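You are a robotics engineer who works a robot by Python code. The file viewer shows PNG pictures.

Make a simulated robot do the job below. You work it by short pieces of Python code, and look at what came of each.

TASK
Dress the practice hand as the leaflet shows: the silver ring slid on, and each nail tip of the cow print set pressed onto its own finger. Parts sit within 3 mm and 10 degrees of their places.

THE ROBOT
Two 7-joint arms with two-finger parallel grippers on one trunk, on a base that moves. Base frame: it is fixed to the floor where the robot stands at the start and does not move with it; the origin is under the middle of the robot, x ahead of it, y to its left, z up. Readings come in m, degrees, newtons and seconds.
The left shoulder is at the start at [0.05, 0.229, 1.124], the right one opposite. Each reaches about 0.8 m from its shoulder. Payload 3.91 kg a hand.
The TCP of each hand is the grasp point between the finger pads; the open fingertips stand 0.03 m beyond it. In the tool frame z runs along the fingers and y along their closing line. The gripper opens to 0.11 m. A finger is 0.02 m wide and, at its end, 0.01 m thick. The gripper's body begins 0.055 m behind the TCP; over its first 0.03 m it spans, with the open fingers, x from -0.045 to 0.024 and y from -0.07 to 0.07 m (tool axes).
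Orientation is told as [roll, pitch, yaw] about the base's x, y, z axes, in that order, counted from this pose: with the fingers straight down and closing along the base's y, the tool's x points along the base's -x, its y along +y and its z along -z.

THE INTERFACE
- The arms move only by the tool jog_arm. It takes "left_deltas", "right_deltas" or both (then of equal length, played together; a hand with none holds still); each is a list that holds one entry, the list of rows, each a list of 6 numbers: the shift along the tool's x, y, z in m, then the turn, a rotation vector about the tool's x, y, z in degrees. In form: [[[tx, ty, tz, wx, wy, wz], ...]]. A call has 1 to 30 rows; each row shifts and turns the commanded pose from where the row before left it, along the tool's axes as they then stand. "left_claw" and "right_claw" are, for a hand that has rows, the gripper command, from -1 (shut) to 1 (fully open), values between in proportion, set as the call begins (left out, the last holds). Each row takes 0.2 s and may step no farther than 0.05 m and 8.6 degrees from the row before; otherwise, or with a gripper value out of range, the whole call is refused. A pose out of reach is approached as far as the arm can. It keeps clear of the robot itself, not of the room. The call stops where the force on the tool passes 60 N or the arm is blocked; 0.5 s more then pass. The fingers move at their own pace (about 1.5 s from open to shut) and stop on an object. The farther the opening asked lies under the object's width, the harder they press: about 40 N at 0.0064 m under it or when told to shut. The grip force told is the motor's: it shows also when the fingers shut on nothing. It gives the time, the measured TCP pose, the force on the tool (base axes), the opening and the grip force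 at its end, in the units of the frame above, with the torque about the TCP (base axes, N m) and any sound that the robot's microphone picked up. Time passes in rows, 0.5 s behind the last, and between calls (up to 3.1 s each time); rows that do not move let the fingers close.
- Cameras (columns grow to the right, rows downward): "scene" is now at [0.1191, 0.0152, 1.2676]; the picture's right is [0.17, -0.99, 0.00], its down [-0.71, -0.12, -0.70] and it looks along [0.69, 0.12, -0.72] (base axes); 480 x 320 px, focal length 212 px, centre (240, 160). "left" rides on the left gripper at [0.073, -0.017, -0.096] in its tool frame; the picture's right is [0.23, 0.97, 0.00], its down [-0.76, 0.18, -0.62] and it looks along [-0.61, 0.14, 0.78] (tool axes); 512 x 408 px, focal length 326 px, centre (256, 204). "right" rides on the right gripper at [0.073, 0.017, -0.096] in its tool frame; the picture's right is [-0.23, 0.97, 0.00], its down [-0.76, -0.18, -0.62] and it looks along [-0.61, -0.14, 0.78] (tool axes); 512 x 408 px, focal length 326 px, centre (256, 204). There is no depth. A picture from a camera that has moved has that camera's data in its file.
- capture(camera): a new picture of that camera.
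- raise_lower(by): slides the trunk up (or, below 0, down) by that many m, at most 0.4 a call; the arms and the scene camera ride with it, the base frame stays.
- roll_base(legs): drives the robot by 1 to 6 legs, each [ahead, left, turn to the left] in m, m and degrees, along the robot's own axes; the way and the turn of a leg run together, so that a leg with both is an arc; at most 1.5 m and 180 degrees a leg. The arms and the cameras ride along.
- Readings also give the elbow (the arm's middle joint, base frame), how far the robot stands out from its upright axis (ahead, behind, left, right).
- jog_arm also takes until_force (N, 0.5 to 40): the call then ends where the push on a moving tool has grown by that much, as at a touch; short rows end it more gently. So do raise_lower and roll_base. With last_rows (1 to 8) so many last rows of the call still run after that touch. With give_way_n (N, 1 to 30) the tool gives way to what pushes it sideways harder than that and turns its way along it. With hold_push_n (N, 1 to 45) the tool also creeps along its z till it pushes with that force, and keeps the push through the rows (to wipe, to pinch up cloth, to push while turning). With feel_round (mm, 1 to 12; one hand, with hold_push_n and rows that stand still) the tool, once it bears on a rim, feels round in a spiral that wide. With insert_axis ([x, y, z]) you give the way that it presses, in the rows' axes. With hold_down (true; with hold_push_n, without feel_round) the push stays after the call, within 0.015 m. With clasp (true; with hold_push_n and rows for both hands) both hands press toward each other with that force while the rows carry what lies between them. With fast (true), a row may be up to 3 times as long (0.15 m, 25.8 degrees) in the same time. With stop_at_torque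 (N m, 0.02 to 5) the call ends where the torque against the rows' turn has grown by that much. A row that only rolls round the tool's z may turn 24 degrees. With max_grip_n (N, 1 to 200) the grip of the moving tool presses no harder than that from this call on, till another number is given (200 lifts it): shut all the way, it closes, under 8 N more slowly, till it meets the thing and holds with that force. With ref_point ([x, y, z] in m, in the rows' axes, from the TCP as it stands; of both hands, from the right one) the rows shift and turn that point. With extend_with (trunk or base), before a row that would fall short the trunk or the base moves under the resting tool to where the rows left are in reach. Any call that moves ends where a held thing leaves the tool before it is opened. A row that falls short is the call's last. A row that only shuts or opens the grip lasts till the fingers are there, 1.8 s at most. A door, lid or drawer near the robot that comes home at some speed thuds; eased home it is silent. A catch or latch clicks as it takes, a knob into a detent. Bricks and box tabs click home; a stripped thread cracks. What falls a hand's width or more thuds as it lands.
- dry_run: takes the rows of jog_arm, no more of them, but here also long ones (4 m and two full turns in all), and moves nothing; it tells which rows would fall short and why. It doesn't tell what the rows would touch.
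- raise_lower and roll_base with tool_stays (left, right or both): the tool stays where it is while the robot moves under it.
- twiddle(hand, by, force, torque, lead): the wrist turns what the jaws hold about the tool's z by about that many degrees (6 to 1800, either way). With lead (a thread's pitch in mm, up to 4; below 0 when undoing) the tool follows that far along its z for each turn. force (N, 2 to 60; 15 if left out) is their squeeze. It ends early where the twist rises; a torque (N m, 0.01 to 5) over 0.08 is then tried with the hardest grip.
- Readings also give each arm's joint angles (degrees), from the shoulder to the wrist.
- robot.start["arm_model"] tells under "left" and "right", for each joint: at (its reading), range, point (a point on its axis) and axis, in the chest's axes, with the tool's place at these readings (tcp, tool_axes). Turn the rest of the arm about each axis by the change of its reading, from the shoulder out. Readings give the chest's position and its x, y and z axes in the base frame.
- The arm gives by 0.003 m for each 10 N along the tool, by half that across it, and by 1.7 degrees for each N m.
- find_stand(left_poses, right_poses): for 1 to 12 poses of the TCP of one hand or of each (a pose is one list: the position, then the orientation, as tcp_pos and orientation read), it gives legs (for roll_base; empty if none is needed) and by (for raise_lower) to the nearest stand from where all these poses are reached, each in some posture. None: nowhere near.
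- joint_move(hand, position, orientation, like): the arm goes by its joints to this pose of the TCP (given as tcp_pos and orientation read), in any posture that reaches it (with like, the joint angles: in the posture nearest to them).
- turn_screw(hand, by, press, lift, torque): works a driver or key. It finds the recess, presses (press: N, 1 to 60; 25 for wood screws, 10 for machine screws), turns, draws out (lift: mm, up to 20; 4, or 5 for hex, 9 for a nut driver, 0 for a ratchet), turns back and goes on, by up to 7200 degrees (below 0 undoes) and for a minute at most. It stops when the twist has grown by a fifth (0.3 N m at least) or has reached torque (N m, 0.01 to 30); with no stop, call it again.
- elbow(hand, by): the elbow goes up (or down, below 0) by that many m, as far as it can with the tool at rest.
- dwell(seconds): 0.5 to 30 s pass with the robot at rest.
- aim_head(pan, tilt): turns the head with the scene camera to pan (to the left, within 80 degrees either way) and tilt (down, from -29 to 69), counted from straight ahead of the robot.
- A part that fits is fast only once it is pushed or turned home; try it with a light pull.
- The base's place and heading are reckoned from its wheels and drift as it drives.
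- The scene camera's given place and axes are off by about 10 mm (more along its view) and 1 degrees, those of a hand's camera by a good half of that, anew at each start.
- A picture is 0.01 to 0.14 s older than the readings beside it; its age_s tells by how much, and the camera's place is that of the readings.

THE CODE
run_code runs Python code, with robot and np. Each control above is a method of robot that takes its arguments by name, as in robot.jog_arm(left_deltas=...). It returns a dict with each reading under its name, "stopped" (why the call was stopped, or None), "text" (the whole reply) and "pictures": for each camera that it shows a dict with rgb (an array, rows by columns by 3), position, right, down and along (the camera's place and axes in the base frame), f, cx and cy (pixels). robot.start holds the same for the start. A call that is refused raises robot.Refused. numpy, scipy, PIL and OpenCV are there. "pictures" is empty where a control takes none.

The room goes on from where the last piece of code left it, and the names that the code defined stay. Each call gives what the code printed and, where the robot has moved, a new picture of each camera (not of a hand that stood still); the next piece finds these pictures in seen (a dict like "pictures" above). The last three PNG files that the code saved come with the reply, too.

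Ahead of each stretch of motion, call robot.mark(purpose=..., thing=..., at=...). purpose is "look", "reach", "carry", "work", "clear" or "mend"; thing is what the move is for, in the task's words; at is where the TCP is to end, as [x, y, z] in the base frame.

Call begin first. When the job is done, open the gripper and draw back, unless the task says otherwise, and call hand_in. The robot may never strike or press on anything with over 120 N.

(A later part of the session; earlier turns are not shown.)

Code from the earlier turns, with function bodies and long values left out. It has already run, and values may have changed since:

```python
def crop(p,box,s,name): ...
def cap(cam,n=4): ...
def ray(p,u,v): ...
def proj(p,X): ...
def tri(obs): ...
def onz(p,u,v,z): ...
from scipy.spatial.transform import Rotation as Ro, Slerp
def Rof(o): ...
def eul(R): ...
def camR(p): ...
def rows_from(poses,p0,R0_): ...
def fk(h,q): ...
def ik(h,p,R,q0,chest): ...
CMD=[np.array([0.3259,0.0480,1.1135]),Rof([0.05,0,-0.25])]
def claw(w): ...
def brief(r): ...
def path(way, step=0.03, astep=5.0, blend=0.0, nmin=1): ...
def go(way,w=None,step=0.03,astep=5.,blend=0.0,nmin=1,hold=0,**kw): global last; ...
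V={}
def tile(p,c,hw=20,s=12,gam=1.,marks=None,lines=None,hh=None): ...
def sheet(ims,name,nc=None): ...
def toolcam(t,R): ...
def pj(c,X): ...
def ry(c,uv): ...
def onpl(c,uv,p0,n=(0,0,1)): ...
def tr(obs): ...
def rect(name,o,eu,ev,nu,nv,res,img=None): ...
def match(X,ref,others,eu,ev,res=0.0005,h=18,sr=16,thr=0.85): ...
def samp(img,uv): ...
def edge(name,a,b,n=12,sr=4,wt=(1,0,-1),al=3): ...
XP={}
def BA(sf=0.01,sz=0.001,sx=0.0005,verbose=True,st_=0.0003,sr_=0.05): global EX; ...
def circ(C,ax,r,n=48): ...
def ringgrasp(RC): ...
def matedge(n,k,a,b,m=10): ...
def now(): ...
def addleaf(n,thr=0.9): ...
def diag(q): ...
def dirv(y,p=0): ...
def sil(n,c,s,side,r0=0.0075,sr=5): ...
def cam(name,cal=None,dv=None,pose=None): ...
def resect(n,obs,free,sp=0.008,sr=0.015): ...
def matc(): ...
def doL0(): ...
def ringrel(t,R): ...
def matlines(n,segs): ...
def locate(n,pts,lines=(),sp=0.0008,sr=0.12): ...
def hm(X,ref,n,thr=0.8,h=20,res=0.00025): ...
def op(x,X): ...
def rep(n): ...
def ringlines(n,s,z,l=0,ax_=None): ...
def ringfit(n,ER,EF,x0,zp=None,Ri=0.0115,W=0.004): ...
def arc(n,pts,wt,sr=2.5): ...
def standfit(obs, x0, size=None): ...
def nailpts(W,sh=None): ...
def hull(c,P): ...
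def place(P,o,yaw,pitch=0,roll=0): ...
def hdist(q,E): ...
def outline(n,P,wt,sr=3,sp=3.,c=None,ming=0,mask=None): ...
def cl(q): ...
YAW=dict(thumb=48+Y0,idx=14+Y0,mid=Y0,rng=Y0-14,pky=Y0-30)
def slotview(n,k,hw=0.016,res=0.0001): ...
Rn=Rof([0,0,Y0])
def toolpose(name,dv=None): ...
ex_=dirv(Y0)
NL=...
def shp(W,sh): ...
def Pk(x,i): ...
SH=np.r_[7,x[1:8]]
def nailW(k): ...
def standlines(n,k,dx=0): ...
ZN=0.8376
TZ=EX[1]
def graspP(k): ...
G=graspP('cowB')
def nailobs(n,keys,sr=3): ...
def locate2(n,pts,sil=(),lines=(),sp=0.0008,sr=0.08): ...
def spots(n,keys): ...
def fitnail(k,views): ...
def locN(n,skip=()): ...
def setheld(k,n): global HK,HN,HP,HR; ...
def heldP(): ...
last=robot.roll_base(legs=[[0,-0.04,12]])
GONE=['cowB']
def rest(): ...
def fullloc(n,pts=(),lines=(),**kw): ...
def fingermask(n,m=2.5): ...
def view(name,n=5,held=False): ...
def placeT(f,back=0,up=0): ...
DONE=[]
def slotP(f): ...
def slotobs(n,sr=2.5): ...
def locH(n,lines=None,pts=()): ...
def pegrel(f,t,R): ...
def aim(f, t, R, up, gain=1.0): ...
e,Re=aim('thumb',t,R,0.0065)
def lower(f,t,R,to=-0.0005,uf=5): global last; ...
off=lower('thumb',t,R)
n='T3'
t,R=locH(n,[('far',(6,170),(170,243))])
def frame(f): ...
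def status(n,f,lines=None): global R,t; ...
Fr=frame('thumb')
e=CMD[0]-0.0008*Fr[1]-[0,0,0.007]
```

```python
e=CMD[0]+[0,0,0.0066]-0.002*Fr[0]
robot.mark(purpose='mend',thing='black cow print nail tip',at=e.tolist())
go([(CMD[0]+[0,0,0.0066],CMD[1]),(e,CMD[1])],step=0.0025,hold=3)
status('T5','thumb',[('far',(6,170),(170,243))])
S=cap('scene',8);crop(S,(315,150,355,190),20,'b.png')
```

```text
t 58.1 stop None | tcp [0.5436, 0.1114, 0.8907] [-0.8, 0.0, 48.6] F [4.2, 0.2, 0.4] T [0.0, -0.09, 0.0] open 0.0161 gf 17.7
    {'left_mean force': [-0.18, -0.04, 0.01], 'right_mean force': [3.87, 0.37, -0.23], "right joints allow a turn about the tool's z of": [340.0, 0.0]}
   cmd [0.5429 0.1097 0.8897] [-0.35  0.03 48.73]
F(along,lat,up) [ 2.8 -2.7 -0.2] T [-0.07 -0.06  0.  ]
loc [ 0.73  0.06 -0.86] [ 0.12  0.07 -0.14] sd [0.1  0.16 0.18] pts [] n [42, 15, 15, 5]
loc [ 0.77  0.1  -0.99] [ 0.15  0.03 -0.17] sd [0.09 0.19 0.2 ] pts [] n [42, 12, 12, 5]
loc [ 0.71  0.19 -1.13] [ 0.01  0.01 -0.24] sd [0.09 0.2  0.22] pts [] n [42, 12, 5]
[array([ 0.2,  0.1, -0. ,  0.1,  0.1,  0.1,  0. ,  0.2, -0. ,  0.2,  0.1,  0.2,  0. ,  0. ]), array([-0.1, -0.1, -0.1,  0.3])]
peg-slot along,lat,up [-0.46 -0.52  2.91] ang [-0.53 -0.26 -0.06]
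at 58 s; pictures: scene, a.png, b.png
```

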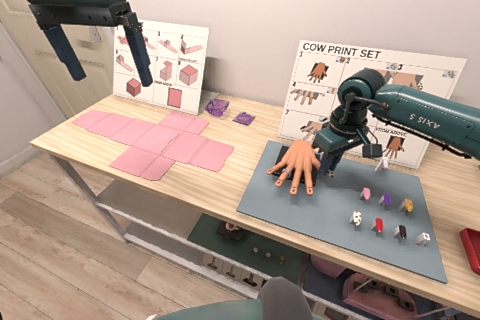

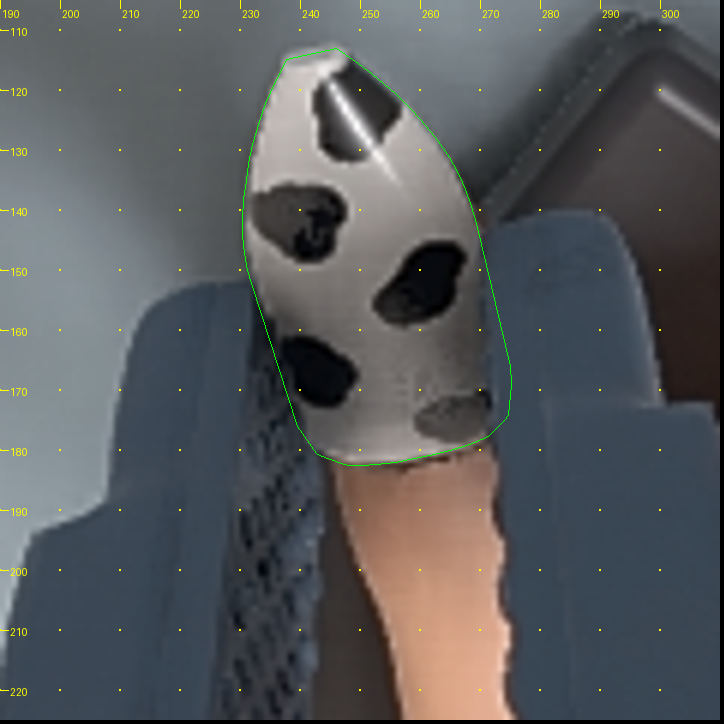

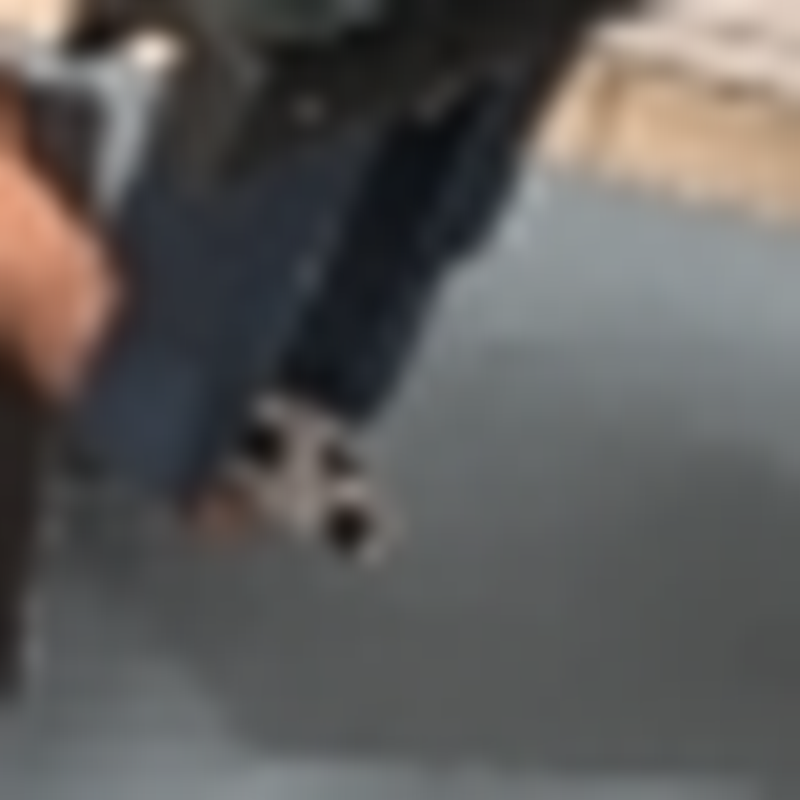

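```python
e=CMD[0]+0.0012*Fr[0]-0.0014*Fr[1]
robot.mark(purpose='mend',thing='black cow print nail tip',at=e.tolist())
go([(e,CMD[1])],step=0.0025,hold=2);print((Fr@np.array(last['right_mean force'])).round(1))
last=robot.jog_arm(right_deltas=[[[0.]*6]],right_claw=claw(0.021));brief(last)
status('T6','thumb',[('far',(6,170),(170,243))])
```

```text
t 58.8 stop None | tcp [0.5438, 0.1114, 0.8907] [-0.5, 0.3, 48.6] F [-0.5, 0.0, -0.2] T [-0.03, -0.02, 0.01] open 0.0161 gf 17.8
    {'left_mean force': [-0.11, -0.24, -0.44], 'right_mean force': [1.08, -0.26, 0.66], "right joints allow a turn about the tool's z of": [340.0, 0.0]}
   cmd [0.5447 0.1097 0.8897] [-0.35  0.03 48.73]
[ 0.5 -1.   0.7]
t 59.9 stop None | tcp [0.5439, 0.1113, 0.8892] [-0.5, 0.3, 48.7] F [0.1, 0.5, -0.1] T [-0.04, -0.01, 0.01] open 0.021 gf 0.0
    {'left_mean force': [0.03, 0.11, -0.03], 'right_mean force': [-0.14, 0.08, 0.14], "right joints allow a turn about the tool's z of": [340.0, 0.0]}
F(along,lat,up) [-0.   0.2  0.1] T [-0.03  0.02  0.01]
loc [ 0.59  0.36 -0.12] [ 0.14  0.03 -0.17] sd [0.09 0.16 0.16] pts [] n [42, 12, 15, 6]
loc [ 0.59  0.45 -0.28] [ 0.01  0.01 -0.26] sd [0.09 0.19 0.21] pts [] n [42, 12, 5]
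loc [ 0.56  0.5  -0.34] [ 0.01 -0.   -0.24] sd [0.09 0.21 0.23] pts [] n [42, 6]
[array([ 0.2,  0.1,  0.1,  0.3,  0.1,  0.1, -0. ,  0.1, -0. , -0. ,  0.2,  0.1,  0. ,  0. ])]
peg-slot along,lat,up [-0.95 -1.16  2.94] ang [-0.3   0.06  0.05]
at 60 s; pictures: scene, right, a.png
```

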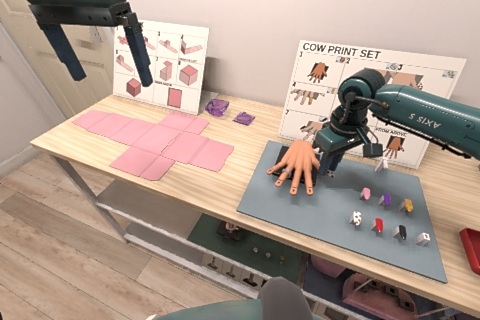

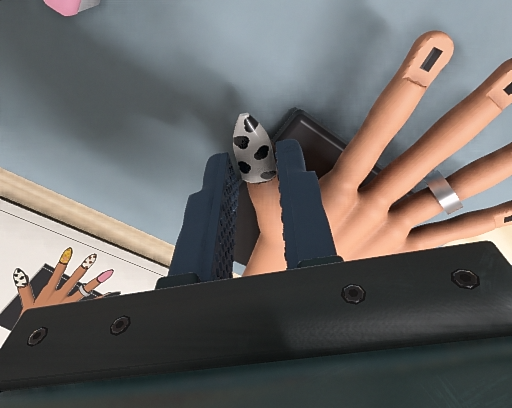

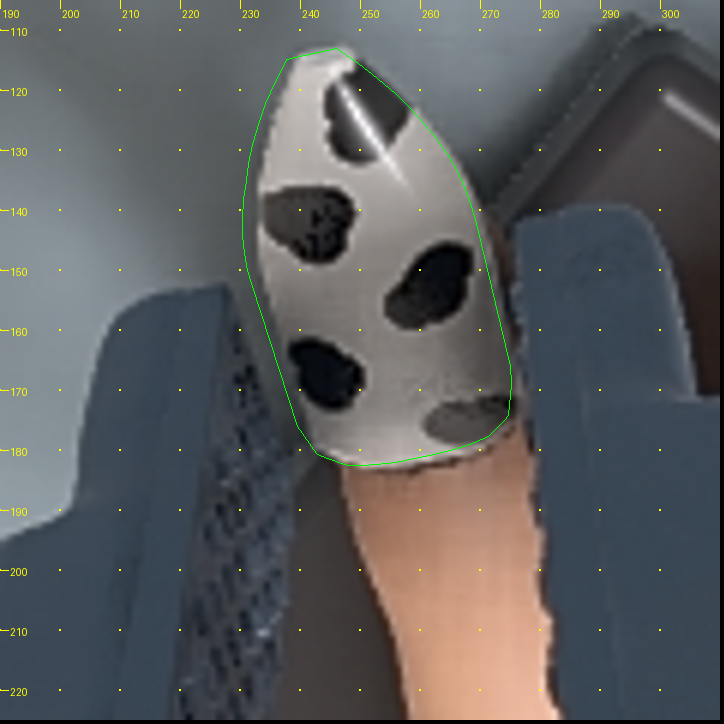

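```python
t5,R5=toolpose('T5');PW=t5+R5@HP+0.0003*Fr[0];RW=R5@HR
e=CMD[0]-0.003*Fr[0]+0.0005*Fr[1]+[0,0,0.0002]
robot.mark(purpose='mend',thing='black cow print nail tip',at=e.tolist())
go([(e,CMD[1])],step=0.0025)
last=robot.jog_arm(right_deltas=[[[0.]*6]],right_claw=-1,max_grip_n=25);brief(last)
status('T7','thumb',[('far',(6,170),(170,243))])
HP=R.T@(PW-t);print(HP*1000);pegrel('thumb',t,R)
sheet([tile(V['T7'],(250,165),60,6,0.8,lines=[cl(hull(cam('tool'),heldP()))])],'a.png')
```

```text
t 60.5 stop None | tcp [0.5423, 0.1106, 0.8883] [-0.5, 0.3, 48.6] F [0.3, 0.1, 0.3] T [0.0, 0.01, 0.01] open 0.021 gf 0.0
    {"right joints allow a turn about the tool's z of": [340.0, 0.0]}
   cmd [0.5424 0.1077 0.8899] [-0.35  0.03 48.73]
t 61.5 stop None | tcp [0.5425, 0.1102, 0.8883] [-0.5, 0.3, 48.6] F [0.4, 0.1, 0.0] T [0.02, -0.03, -0.01] open 0.0162 gf 23.5
    {'left_mean force': [0.03, -0.05, 0.15], 'right_mean force': [0.25, -0.07, -0.07], "right joints allow a turn about the tool's z of": [340.0, 0.0]}
F(along,lat,up) [ 0.1 -0.2 -0.1] T [-0.01 -0.03 -0.01]
loc [0.81 0.12 0.36] [ 0.1  -0.03 -0.1 ] sd [0.08 0.14 0.15] pts [] n [42, 15, 15, 7]
loc [0.96 0.18 0.26] [ 0.1  -0.02 -0.11] sd [0.09 0.15 0.14] pts [] n [42, 15, 15, 7]
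loc [0.97 0.18 0.26] [ 0.1  -0.02 -0.1 ] sd [0.09 0.15 0.14] pts [] n [42, 15, 15, 7]
[array([ 0.1, -0. ,  0.2,  0.2,  0.2,  0.2,  0.1,  0.2,  0.2,  0.3,  0.1,  0.1,  0. , -0.1]), array([-0.4, -0.5, -0.4,  0.2,  0.1]), array([-0.1,  0.3,  0.3,  0.2, -0.1])]
peg-slot along,lat,up [-3.33 -0.47  3.21] ang [-0.27 -0.02  0.06]
[-2.0082 -0.2409 29.4343]
peg-slot along,lat,up [-0.16 -0.52  2.91] ang [-0.27 -0.02  0.06]
at 62 s; pictures: scene, right, a.png
```

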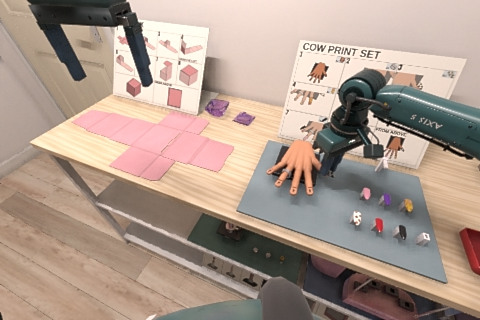

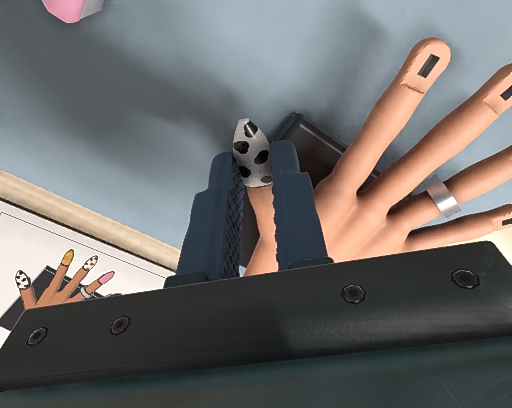

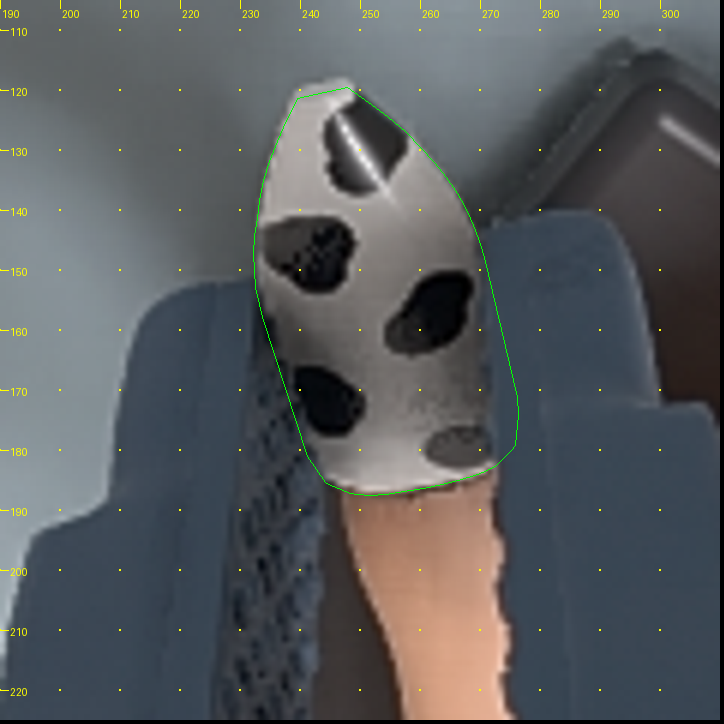

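```python
e=CMD[0]-[0,0,0.007]-0.0005*Fr[0]
robot.mark(purpose='work',thing='black cow print nail tip',at=placeT('thumb')[0].tolist())
go([(e,CMD[1])],step=0.0018,hold=3)
status('T8','thumb',[('far',(6,170),(170,243))])
```

```text
t 63.2 stop None | tcp [0.5435, 0.1101, 0.8856] [-0.5, -0.1, 48.8] F [-0.5, -0.2, 9.1] T [0.04, -0.01, 0.0] open 0.0162 gf 23.5
    {'left_mean force': [0.23, -0.09, 0.32], 'right_mean force': [0.06, 0.22, 9.16], "right joints allow a turn about the tool's z of": [340.0, 0.0]}
   cmd [0.5421 0.1074 0.8829] [-0.35  0.03 48.73]
F(along,lat,up) [0.2 0.1 9.2] T [ 0.02 -0.04  0.  ]
loc [0.14 0.53 0.5 ] [ 0.   -0.   -0.26] sd [0.09 0.17 0.18] pts [] n [42, 7]
loc [0.15 0.55 0.48] [ 0.   -0.   -0.26] sd [0.09 0.17 0.17] pts [] n [42, 7]
loc [0.14 0.56 0.48] [ 0.   -0.   -0.26] sd [0.09 0.17 0.17] pts [] n [42, 7]
[array([ 0.1,  0.2,  0.1,  0.1,  0.2,  0. ,  0.1,  0.2, -0. ,  0.1,  0.3,  0.2, -0. ,  0.1])]
peg-slot along,lat,up [-0.03 -0.43  0.34] ang [-0.34 -0.37  0.04]
at 63 s; pictures: scene, a.png
```

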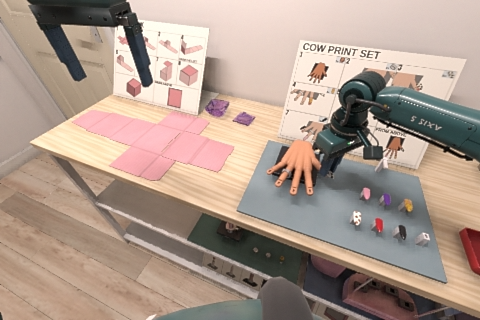

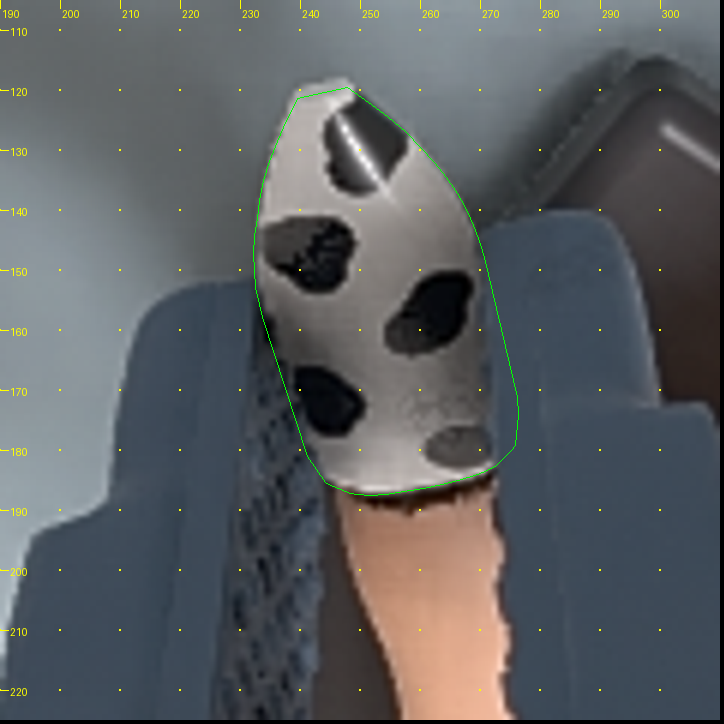

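```python
go([(CMD[0]-[0,0,0.004],CMD[1])],step=0.002,hold=2)
status('T9','thumb',[('far',(6,170),(170,243))])
```

```text
t 64.3 stop None | tcp [0.5436, 0.1101, 0.8856] [-0.4, -0.1, 48.9] F [-3.1, -2.5, 16.8] T [0.03, 0.16, 0.06] open 0.0162 gf 23.7
    {'left_mean force': [-0.47, -0.24, -0.22], 'right_mean force': [-2.96, -1.75, 16.54], "right joints allow a turn about the tool's z of": [350.0, 0.0], 'heard': 'snap'}
   cmd [0.5421 0.1074 0.8789] [-0.35  0.03 48.73]
F(along,lat,up) [-3.3  1.1 16.5] T [0.14 0.08 0.06]
loc [0.1  0.5  0.49] [ 0.01  0.02 -0.32] sd [0.09 0.16 0.17] pts [] n [42, 7]
loc [0.09 0.53 0.53] [ 0.01  0.02 -0.33] sd [0.09 0.16 0.17] pts [] n [42, 7]
loc [0.09 0.53 0.52] [ 0.01  0.02 -0.33] sd [0.09 0.16 0.17] pts [] n [42, 7]
[array([ 0. ,  0.2,  0.1,  0.2,  0.1,  0.1, -0. ,  0.1, -0.1, -0. ,  0.2,  0.2,  0.1,  0. ])]
peg-slot along,lat,up [ 0.   -0.4   0.28] ang [-0.25 -0.33  0.08]
at 64 s; pictures: scene, a.png
```

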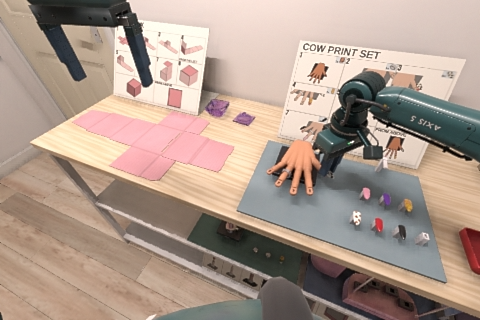

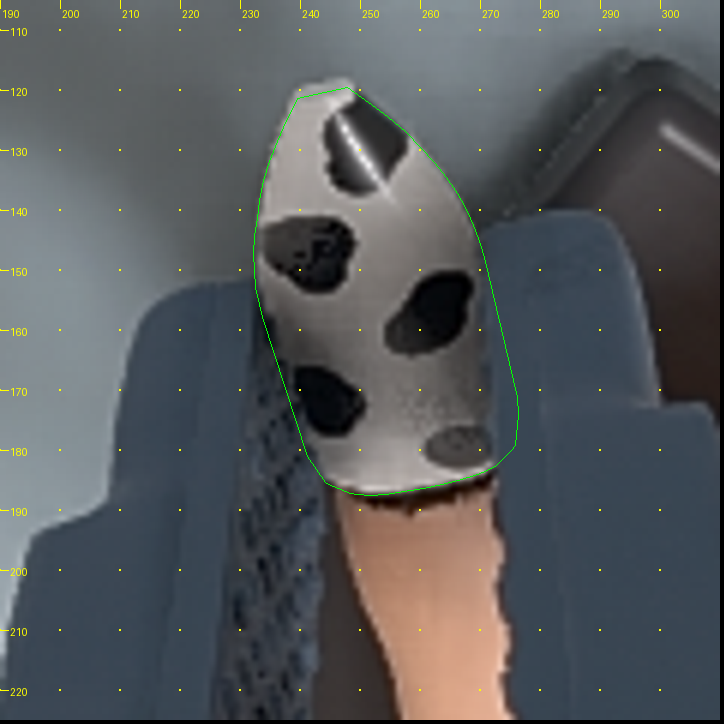

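```python
robot.mark(purpose='work',thing='black cow print nail tip',at=placeT('thumb')[0].tolist())
go([(CMD[0]+[0,0,0.0099],CMD[1])],step=0.004,hold=3)
status('T10','thumb',[('far',(6,170),(170,243))])
```

```text
t 65.6 stop None | tcp [0.5438, 0.11, 0.8857] [-0.2, 0.1, 49.0] F [-0.4, 3.0, 0.0] T [0.06, 0.0, 0.02] open 0.0162 gf 23.0
    {'left_mean force': [-0.22, 0.11, 0.08], 'right_mean force': [-0.49, 2.63, 0.2], "right joints allow a turn about the tool's z of": [340.0, 0.0]}
   cmd [0.5421 0.1074 0.8888] [-0.35  0.03 48.73]
F(along,lat,up) [1.7 2.1 0.2] T [ 0.04 -0.05  0.02]
loc [-0.2   0.38  0.37] [ 0.01  0.02 -0.3 ] sd [0.09 0.16 0.17] pts [] n [42, 7]
loc [-0.19  0.34  0.4 ] [ 0.02  0.03 -0.34] sd [0.09 0.16 0.17] pts [] n [42, 12, 7]
loc [-0.19  0.35  0.39] [ 0.02  0.02 -0.34] sd [0.09 0.16 0.17] pts [] n [42, 12, 7]
[array([ 0. ,  0. ,  0. ,  0.2,  0.2,  0.1, -0. ,  0.2, -0. ,  0.2,  0.1,  0.1,  0.1,  0. ]), array([-0.1, -0.1, -0.1,  0.5])]
peg-slot along,lat,up [-0.   -0.46  0.31] ang [-0.05 -0.16  0.16]
at 66 s; pictures: scene, a.png
```

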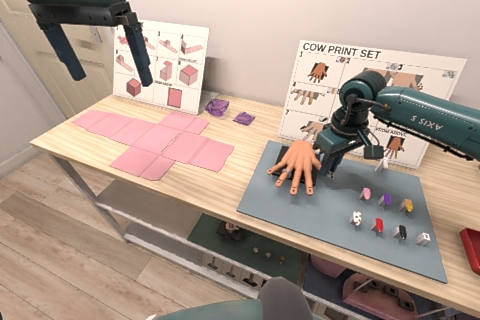

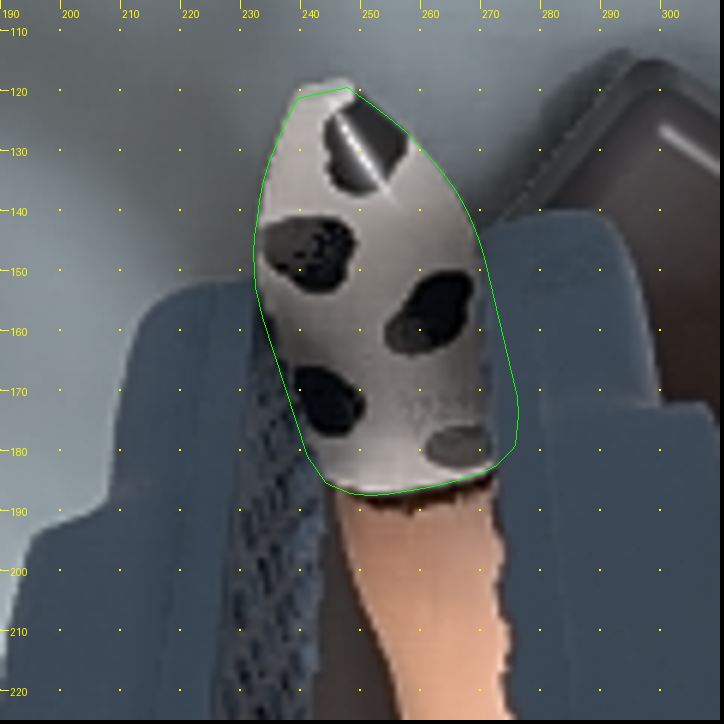

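```python
go([(CMD[0]+[0,0,0.0015]+0.0006*Fr[0]+0.0008*Fr[1],CMD[1])],step=0.004,hold=3)
status('T11','thumb',[('far',(6,170),(170,243))])
```

```text
t 66.5 stop None | tcp [0.544, 0.1101, 0.8857] [-0.2, 0.3, 48.7] F [-2.0, 0.6, 0.2] T [-0.01, 0.06, 0.01] open 0.0162 gf 23.4
    {'left_mean force': [-0.15, -0.07, -0.04], 'right_mean force': [-2.33, 0.21, -0.48], "right joints allow a turn about the tool's z of": [340.0, 0.0]}
   cmd [0.5419 0.1083 0.8903] [-0.35  0.03 48.73]
F(along,lat,up) [-1.4  1.9 -0.5] T [0.04 0.05 0.01]
loc [ 0.44  0.01 -0.06] [ 0.11 -0.01 -0.13] sd [0.08 0.15 0.15] pts [] n [42, 12, 15, 7]
loc [ 0.42  0.08 -0.16] [ 0.01 -0.02 -0.16] sd [0.09 0.16 0.16] pts [] n [42, 12, 7]
loc [ 0.42  0.08 -0.17] [ 0.01 -0.02 -0.17] sd [0.09 0.16 0.16] pts [] n [42, 12, 7]
[array([ 0.1, -0. , -0. ,  0.2,  0.1,  0.2, -0. ,  0.1,  0.3,  0.1,  0.1,  0.1,  0.1, -0. ]), array([-0.2, -0.2, -0.2,  0.4])]
peg-slot along,lat,up [ 0.01 -0.53  0.42] ang [0.02 0.11 0.12]
at 67 s; pictures: scene, a.png
```

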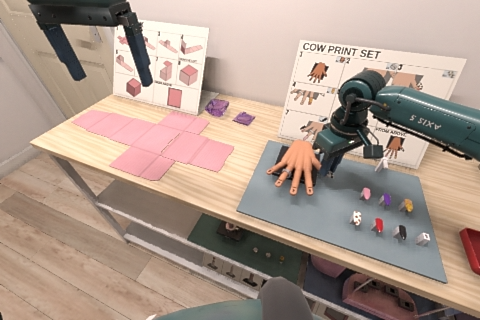

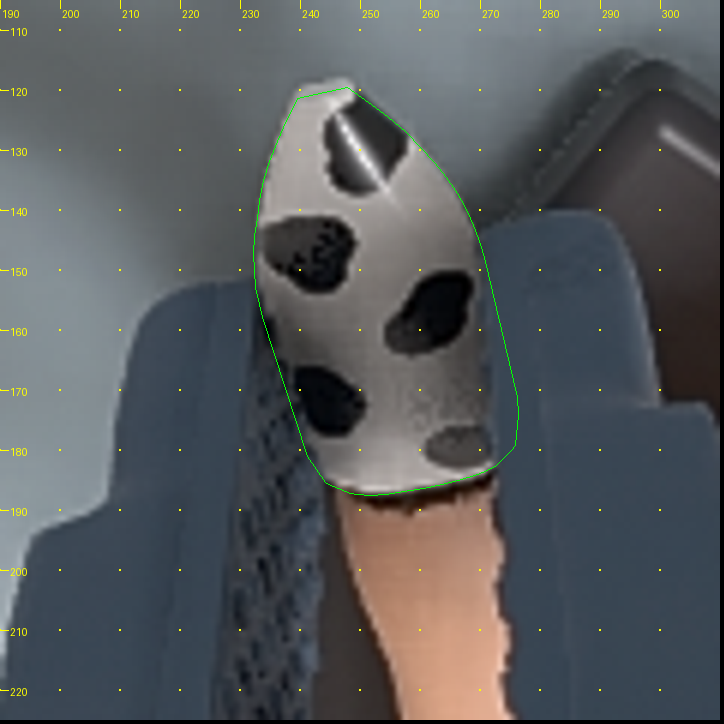

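```python
c0=CMD[0].copy()
go([(CMD[0]+[0,0,0.003],CMD[1])],step=0.001,hold=2,until_force=3)
status('T12','thumb',[('far',(6,170),(170,243))])
```

```text
t 67.9 stop None | tcp [0.5425, 0.1091, 0.8919] [-0.4, 0.2, 48.9] F [0.3, 0.3, 0.1] T [0.04, 0.01, 0.0] open 0.0162 gf 23.2
    {'left_mean force': [-0.19, -0.12, -0.53], 'right_mean force': [0.18, -0.13, -0.07], "right joints allow a turn about the tool's z of": [340.0, 0.0], 'heard': 'pop'}
   cmd [0.5419 0.1083 0.8933] [-0.35  0.03 48.73]
F(along,lat,up) [ 0.  -0.2 -0.1] T [ 0.03 -0.02  0.  ]
loc [0.61 0.63 0.73] [ 0.06 -0.02 -0.22] sd [0.09 0.13 0.13] pts [] n [42, 21, 21, 8]
loc [0.88 0.63 0.73] [ 0.16  0.   -0.26] sd [0.09 0.14 0.15] pts [] n [42, 24, 27, 7]
loc [0.87 0.67 0.64] [ 0.17 -0.01 -0.26] sd [0.09 0.13 0.14] pts [] n [42, 21, 27, 7]
[array([-0. , -0.1, -0. ,  0.2,  0.2,  0.3,  0.1,  0.2,  0.2,  0.1,  0.1,  0.1, -0. , -0. ]), array([-0.2, -0.3, -0.3, -0.4, -0.1,  0.2,  0.1]), array([-0.3, -0.1, -0. ,  0.1,  0.1,  0. , -0.1, -0.1,  0. ])]
peg-slot along,lat,up [-0.64 -0.65  6.36] ang [-0.09 -0.16  0.11]
at 68 s; pictures: scene, right, a.png
```

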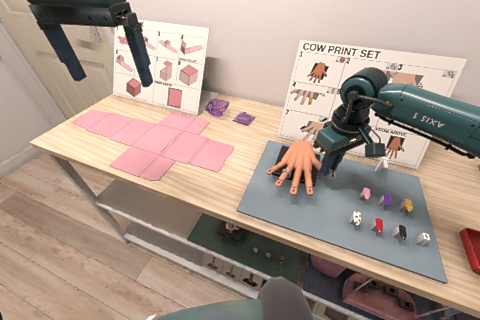

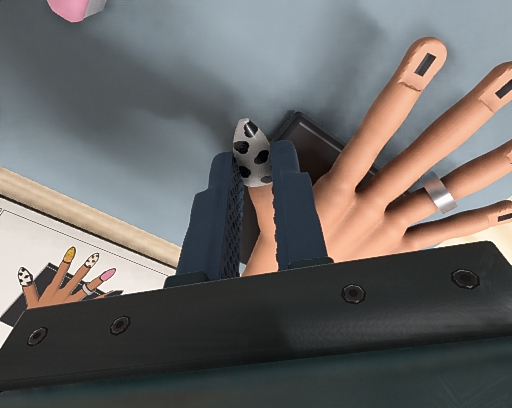

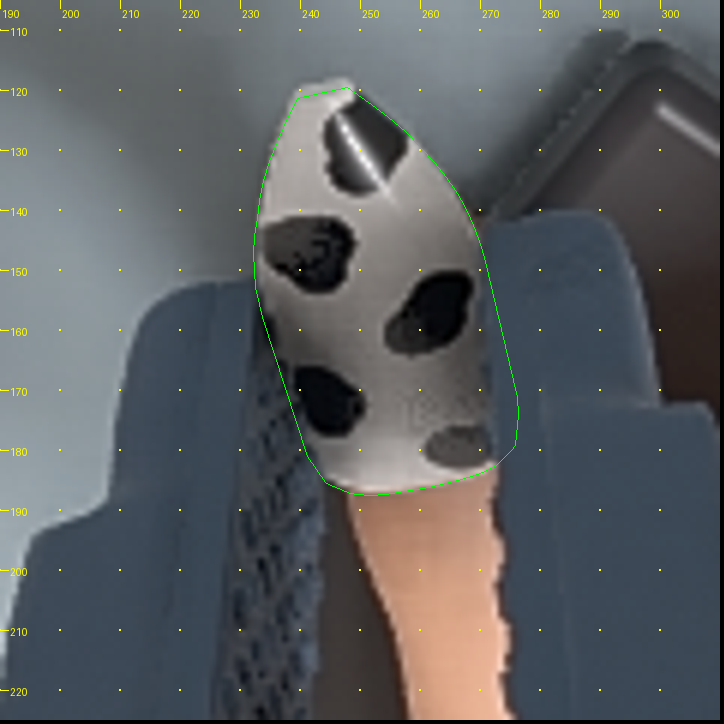

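```python
xy=CMD[0]+0.0005*Fr[0]+0.0001*Fr[1]
robot.mark(purpose='mend',thing='black cow print nail tip',at=placeT('thumb')[0].tolist())
go([(xy-[0,0,0.0006],CMD[1]),(np.r_[xy[:2],0.8865],CMD[1])],step=0.0015,hold=2)
status('T13','thumb',[('far',(6,170),(170,243))])
if (t+R@HP-XP['thumb'])[2]<0.003:
    robot.mark(purpose='work',thing='black cow print nail tip',at=placeT('thumb')[0].tolist())
    go([(np.r_[xy[:2],0.8789]-0.0006*Fr[0],CMD[1])],step=0.0025,hold=2)
    status('T14','thumb',[('far',(6,170),(170,243))])
```

```text
t 69.6 stop None | tcp [0.5424, 0.1101, 0.8876] [-0.3, 0.0, 48.8] F [0.8, -2.0, 5.3] T [-0.05, -0.02, 0.02] open 0.0162 gf 23.1
    {'left_mean force': [-0.01, -0.27, -0.19], 'right_mean force': [0.03, -1.06, 5.58], "right joints allow a turn about the tool's z of": [340.0, 0.0]}
   cmd [0.5421 0.1088 0.8865] [-0.35  0.03 48.73]
F(along,lat,up) [-0.8 -0.7  5.6] T [-0.05  0.02  0.02]
loc [ 0.4  -0.08  0.46] [ 0.09 -0.03 -0.18] sd [0.09 0.14 0.14] pts [] n [42, 12, 15, 7]
loc [ 0.4  -0.12  0.48] [ 0.09 -0.03 -0.19] sd [0.09 0.15 0.14] pts [] n [42, 12, 15, 7]
loc [ 0.39 -0.11  0.47] [ 0.08 -0.03 -0.19] sd [0.09 0.15 0.14] pts [] n [42, 12, 15, 7]
[array([ 0.1,  0. ,  0. ,  0.3,  0.1,  0.2,  0. ,  0.2,  0.3,  0.2,  0.1,  0.1,  0.1, -0. ]), array([-0.4, -0.4, -0.4,  0.2]), array([-0.1,  0.3,  0.2,  0.1,  0. ])]
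peg-slot along,lat,up [ 0.19 -0.54  1.86] ang [-0.11 -0.29  0.19]
t 70.9 stop None | tcp [0.5431, 0.1105, 0.8873] [-0.3, -0.2, 48.9] F [0.7, -2.6, 16.2] T [-0.01, 0.09, 0.06] open 0.0162 gf 24.0
    {'left_mean force': [0.18, -0.03, -0.04], 'right_mean force': [1.1, -2.7, 16.13], "right joints allow a turn about the tool's z of": [340.0, 0.0], 'heard': 'snap'}
   cmd [0.5417 0.1083 0.8789] [-0.35  0.03 48.73]
F(along,lat,up) [-1.3 -2.6 16.1] T [0.06 0.07 0.06]
loc [ 0.39 -0.64 -0.67] [ 0.09 -0.02 -0.21] sd [0.09 0.14 0.14] pts [] n [42, 12, 15, 6]
loc [ 0.39 -0.75 -0.61] [ 0.12 -0.02 -0.23] sd [0.09 0.15 0.14] pts [] n [42, 12, 15, 7]
loc [ 0.39 -0.76 -0.61] [ 0.12 -0.02 -0.23] sd [0.09 0.15 0.14] pts [] n [42, 12, 15, 7]
[array([ 0. ,  0.1,  0.1,  0.2,  0.1,  0.2, -0. ,  0.2,  0.3,  0.3,  0.1,  0.1,  0. , -0.1]), array([-0.4, -0.4, -0.4,  0.1]), array([-0.2,  0.3,  0.3,  0.1,  0.1])]
peg-slot along,lat,up [ 0.29 -0.49  0.42] ang [-0.07 -0.57  0.15]
at 71 s; pictures: scene, right, a.png
```

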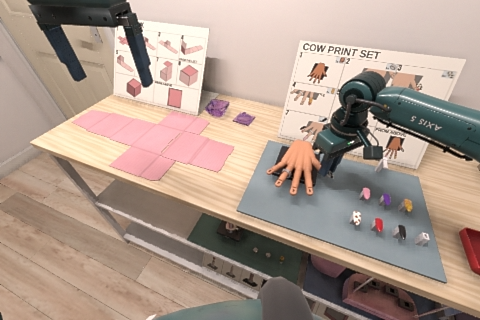

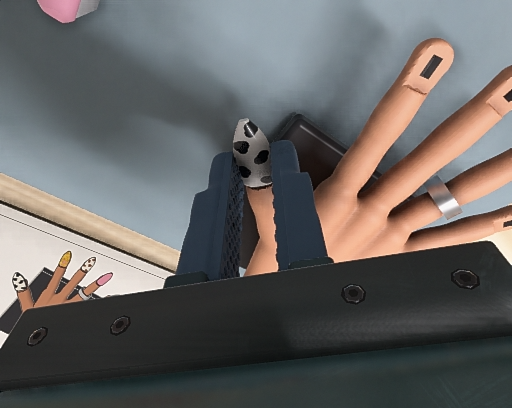

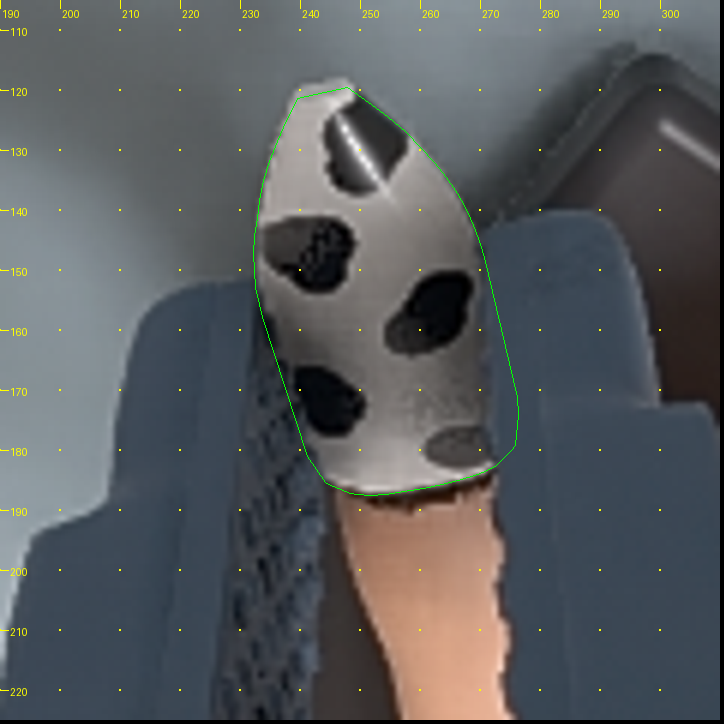

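```python
go([(np.r_[CMD[0][:2],0.8888],CMD[1])],step=0.004,hold=2)
status('T15','thumb',[('far',(6,170),(170,243))])
```

```text
t 72.0 stop None | tcp [0.5432, 0.1106, 0.8873] [-0.3, 0.0, 48.8] F [1.8, 0.2, 0.6] T [0.05, -0.06, -0.02] open 0.0162 gf 23.5
    {'left_mean force': [0.46, 0.25, -0.21], 'right_mean force': [3.0, 0.57, 0.18], "right joints allow a turn about the tool's z of": [340.0, 0.0]}
   cmd [0.5417 0.1083 0.8888] [-0.35  0.03 48.73]
F(along,lat,up) [ 2.4 -1.9  0.2] T [-0.01 -0.08 -0.02]
loc [ 0.46 -0.17 -0.16] [ 0.11 -0.02 -0.16] sd [0.09 0.15 0.14] pts [] n [42, 12, 15, 7]
loc [ 0.41 -0.12 -0.26] [ 0.   -0.04 -0.23] sd [0.09 0.17 0.18] pts [] n [42, 12, 7]
loc [ 0.4  -0.06 -0.29] [ 0.01 -0.03 -0.17] sd [0.09 0.17 0.18] pts [] n [42, 7]
[array([ 0.2,  0.2,  0.3,  0.2,  0.2, -0. , -0. ,  0.1,  0.1,  0.2,  0.2,  0.1,  0. ,  0. ])]
peg-slot along,lat,up [ 0.26 -0.41  0.34] ang [-0.18 -0.26  0.13]
at 72 s; pictures: scene, a.png
```

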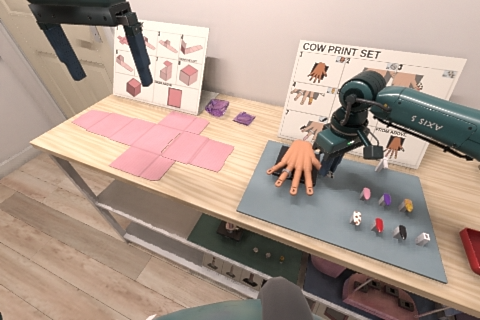

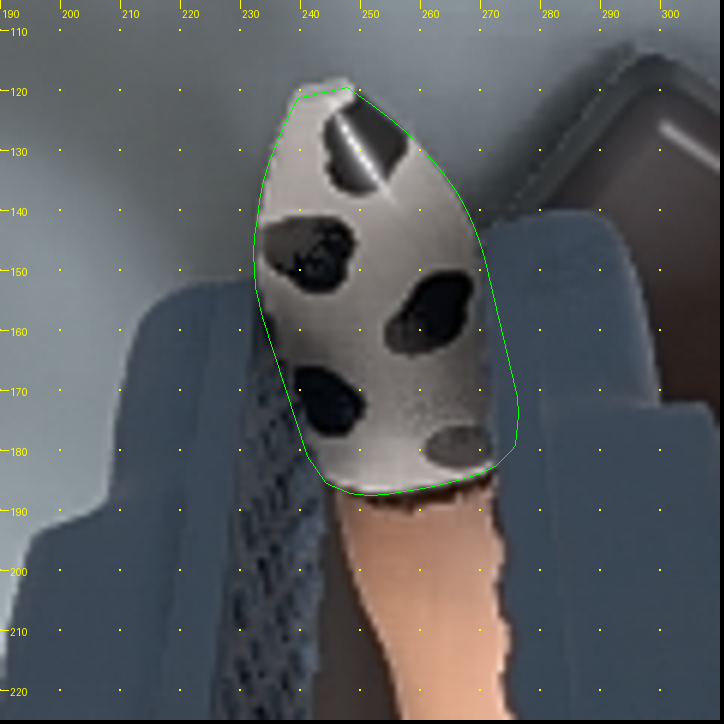

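```python
def leave(thing,nxt,nthing,zs=0.915):
    global last,G
    c0,R0c=CMD[0].copy(),CMD[1].copy();G=graspP(nxt)
    robot.mark(purpose='clear',thing=thing,at=(c0+[0,0,0.016]).tolist())
    ps=[(c0,R0c)]*2+[(c0+[0,0,d/1000],R0c) for d in (1.5,7,16)]
    last=robot.jog_arm(right_deltas=[rows_from(ps,*CMD)],right_claw=claw(0.026));brief(last);CMD[0]=ps[-1][0]
def graspP(k): return np.r_[NL[k][:2]/1000,ZN+0.0002+TZ]-0.0028*ex_
def reach(k,thing):
    global G,t,R
    G=graspP(k);robot.mark(purpose='reach',thing=thing,at=G.tolist());c0=CMD[0].copy()
    sl=Slerp([0,1],Ro.from_matrix([CMD[1],Rn]))
    go([(np.r_[(c0*0.7+G*0.3)[:2],0.912],sl(0.35).as_matrix()),(np.r_[(c0*0.06+G*0.94)[:2],0.897],Rn),(G+[0,0,0.008],Rn)],step=0.028,astep=6,blend=0.8)
    t,R=locN('G_'+k,GONE);print('to go',((G-t)*1000).round(2),eul(R).round(2))
leave('black cow print nail tip','yel','gold nail tip');DONE.append('thumb')
n='T16';view(n);t,R=locH(n,[('far',(6,170),(170,243))])
FN=dict(thumb='cowB',idx='yel',mid='cowBr',rng='pink',pky='black')
def onfinger(f): k=FN[f];return place(nailpts(NL[k][2],shp(NL[k][2],SH)),XP[f]+[0,0,0.0003],YAW[f])
sheet([tile(V[n],(256,150),50,8,lines=[cl(hull(cam(n),onfinger('thumb')))])],'a.png')
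reach('yel','gold nail tip')
```

```text
t 73.7 stop None | tcp [0.542, 0.1102, 0.9049] [-0.3, -0.1, 48.8] F [-0.6, -0.1, -0.8] T [0.0, 0.01, 0.03] open 0.0254 gf 0.1
    {"right joints allow a turn about the tool's z of": [340.0, 0.0]}
loc [ 0.6  -0.21  0.12] [ 0.06  0.04 -0.22] sd [0.11 0.15 0.18] pts [] n [42, 42, 12, 42, 6]
loc [ 0.59 -0.12 -0.05] [ 0.09 -0.   -0.23] sd [0.11 0.15 0.18] pts [] n [42, 42, 42, 5]
loc [ 0.58 -0.12 -0.05] [ 0.08 -0.   -0.23] sd [0.11 0.15 0.17] pts [] n [42, 42, 42, 5]
[array([ 0. , -0.1, -0.1,  0.4,  0.3,  0.3, -0. ,  0.4,  0.3,  0.3,  0.1,  0.1,  0. ,  0. ]), array([ 0.6,  0.5,  0.4, -0.2, -0.1, -0. , -0.1, -0.3, -0.3, -0.3,  0.1,  0.1,  0.2,  0. ]), array([-0. , -0. , -0. , -0.1, -0. ,  0.1, -0.1,  0.5,  0.4,  0.4,  0.1, -0.2, -0.1, -0.1])]
t 76.4 stop None | tcp [0.5337, -0.0829, 0.8744] [-0.2, 0.3, 0.8] F [-0.6, 0.2, 0.6] T [-0.03, -0.01, 0.0] open 0.0254 gf 0.1
    {"right joints allow a turn about the tool's z of": [300.0, -40.0]}
   cmd [ 0.5327 -0.0837  0.8751] [0.   0.   0.66]
loc [-0.25 -0.34  0.57] [ 0.02 -0.02  0.04] sd [0.13 0.07 0.17] pts [] n [47, 63, 57]
loc [-0.27 -0.35  0.59] [ 0.02 -0.02  0.03] sd [0.13 0.07 0.17] pts [] n [47, 63, 57]
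to go [-0.16  1.26 -7.94] [-0.23  0.27  0.84]
at 76 s; pictures: scene, right, a.png
```

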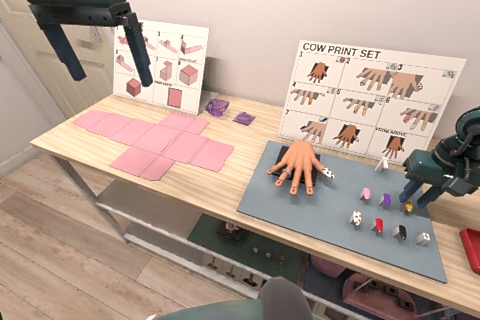

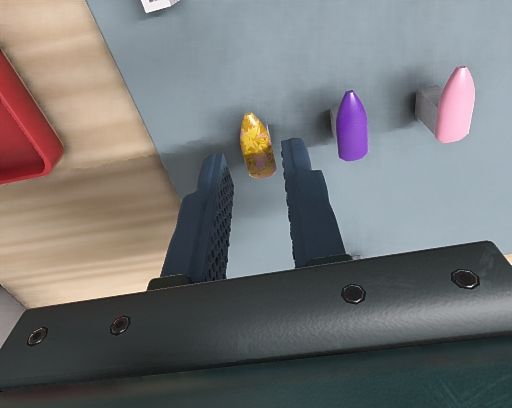

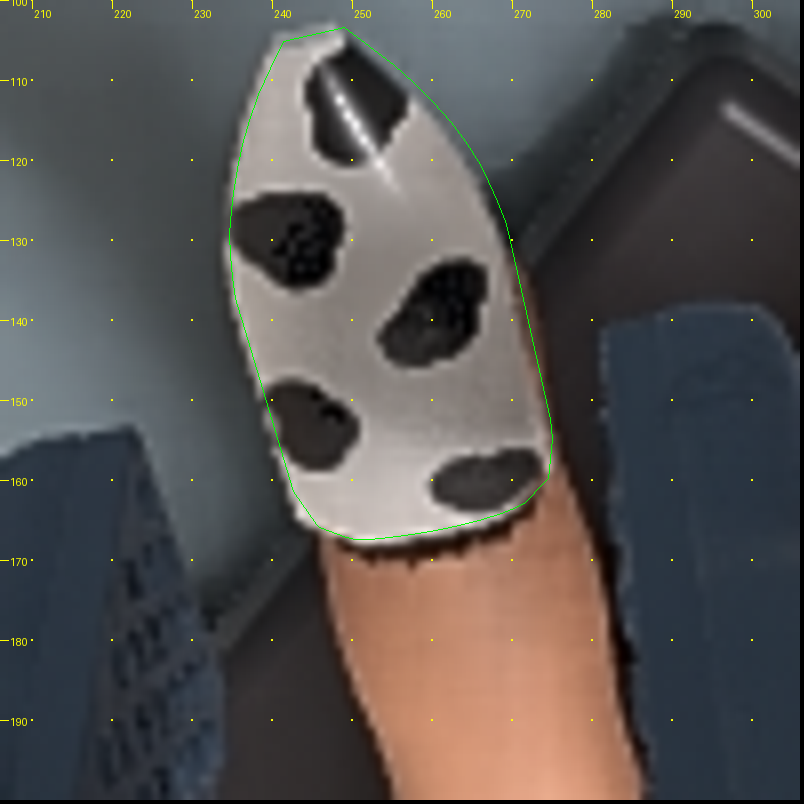

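```python
def grasp(k):
    global t,R,last,HP
    go([(CMD[0]+(G-t),Rn)],step=0.005)
    t,R=locN('G2_'+k,GONE);print('to go',((G-t)*1000).round(2),eul(R).round(2))
    if abs(G-t)[2]>0.0006 or abs(G-t)[1]>0.0009 or abs(G-t)[0]>0.0015:
        go([(CMD[0]+(G-t)*0.8,Rn)]);t,R=locN('G2_'+k,GONE);print('to go',((G-t)*1000).round(2))
        if abs(G-t)[2]>0.0007 or abs(G-t)[1]>0.001: return False
    last=robot.jog_arm(right_deltas=[[[0.]*6]],right_claw=-1,max_grip_n=25);brief(last)
    GONE.append(k);n='G3_'+k;t,R=locN(n,GONE);setheld(k,n)
    sheet([tile(V[n],(250,150),60,7,0.8,lines=[cl(hull(cam(n),nailW(k)))])],'a.png');return True
grasp('yel')
```

```text
t 77.1 stop None | tcp [0.5326, -0.0819, 0.867] [-0.2, 0.3, 0.8] F [-1.5, 0.0, -0.7] T [-0.02, 0.0, 0.0] open 0.0254 gf 0.0
    {"right joints allow a turn about the tool's z of": [300.0, -40.0]}
   cmd [ 0.5325 -0.0824  0.8671] [0.   0.   0.66]
loc [-0.32  0.58  0.11] [ 0.01 -0.03  0.03] sd [0.12 0.07 0.16] pts [] n [43, 66, 59]
loc [-0.4   0.63  0.15] [ 0.02 -0.03  0.01] sd [0.12 0.07 0.17] pts [] n [43, 64, 58]
to go [ 0.5  -0.21 -0.75] [-0.18  0.29  0.87]
t 77.8 stop None | tcp [0.5334, -0.0822, 0.8657] [-0.2, 0.3, 0.9] F [-0.7, 0.1, -0.2] T [0.03, 0.0, -0.02] open 0.0254 gf 0.1
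    {"right joints allow a turn about the tool's z of": [300.0, -40.0]}
   cmd [ 0.5329 -0.0826  0.8665] [0.   0.   0.66]
loc [-0.15  0.14  1.01] [ 0.05 -0.02  0.01] sd [0.12 0.07 0.17] pts [] n [45, 65, 59]
loc [-0.15  0.08  1.14] [ 0.04 -0.02  0.  ] sd [0.12 0.07 0.17] pts [] n [47, 65, 59]
to go [-0.57 -0.7   0.71]
at 78 s; pictures: scene, right
```

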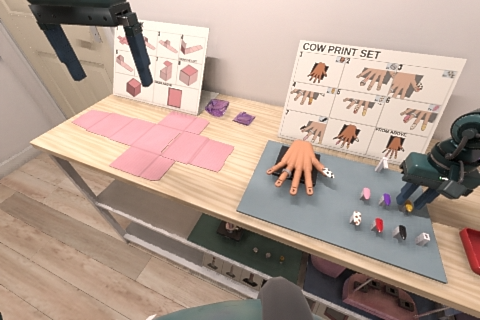

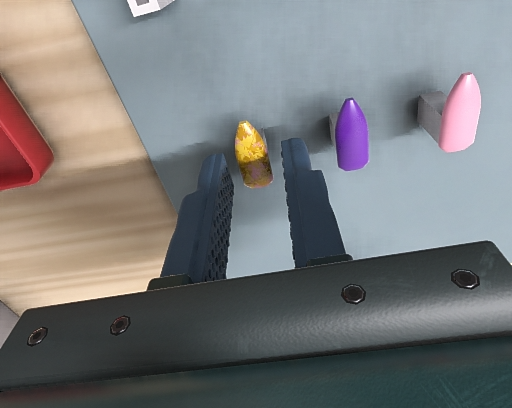

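```python
def shut(k):
    global t,R,last
    last=robot.jog_arm(right_deltas=[[[0.]*6]],right_claw=-1,max_grip_n=25);brief(last)
    GONE.append(k);n='G3_'+k;t,R=locN(n,GONE);setheld(k,n)
    sheet([tile(V[n],(250,150),60,7,0.8,lines=[cl(hull(cam(n),nailW(k)))])],'a.png')
go([(CMD[0]+[-0.0003,-0.0005,0.0006],Rn)]);t,R=locN('G2_yel',GONE);print('to go',((G-t)*1000).round(2))
if -0.0008<(G-t)[2]<0.0005: shut('yel')
```

```text
t 78.1 stop None | tcp [0.533, -0.0823, 0.8659] [-0.2, 0.3, 0.9] F [0.1, -0.8, 0.0] T [-0.02, 0.01, 0.0] open 0.0254 gf 0.0
    {"right joints allow a turn about the tool's z of": [300.0, -40.0]}
   cmd [ 0.5326 -0.0831  0.8671] [0.   0.   0.66]
loc [-0.15  0.06  1.16] [ 0.04 -0.02 -0.01] sd [0.12 0.07 0.17] pts [] n [47, 64, 59]
loc [-0.16  0.07  1.15] [ 0.04 -0.02 -0.01] sd [0.12 0.07 0.17] pts [] n [47, 64, 59]
to go [-0.11 -0.61  0.5 ]
t 79.1 stop None | tcp [0.5332, -0.0808, 0.8662] [-0.2, 0.3, 0.9] F [0.0, -0.4, 0.1] T [0.0, -0.01, -0.01] open 0.0131 gf 24.3
    {'left_mean force': [0.09, -0.28, -0.06], 'right_mean force': [0.02, 0.03, 0.31], "right joints allow a turn about the tool's z of": [300.0, -40.0]}
loc [ 0.06 -0.44  0.25] [ 0.02 -0.02  0.04] sd [0.17 0.1  0.25] pts [] n [65, 59]
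loc [ 0.04 -0.46  0.3 ] [ 0.02 -0.02  0.06] sd [0.18 0.1  0.25] pts [] n [65, 59]
peg in tool [-2.7993 -0.4582 29.5819]
at 79 s; pictures: scene, right, a.png
```

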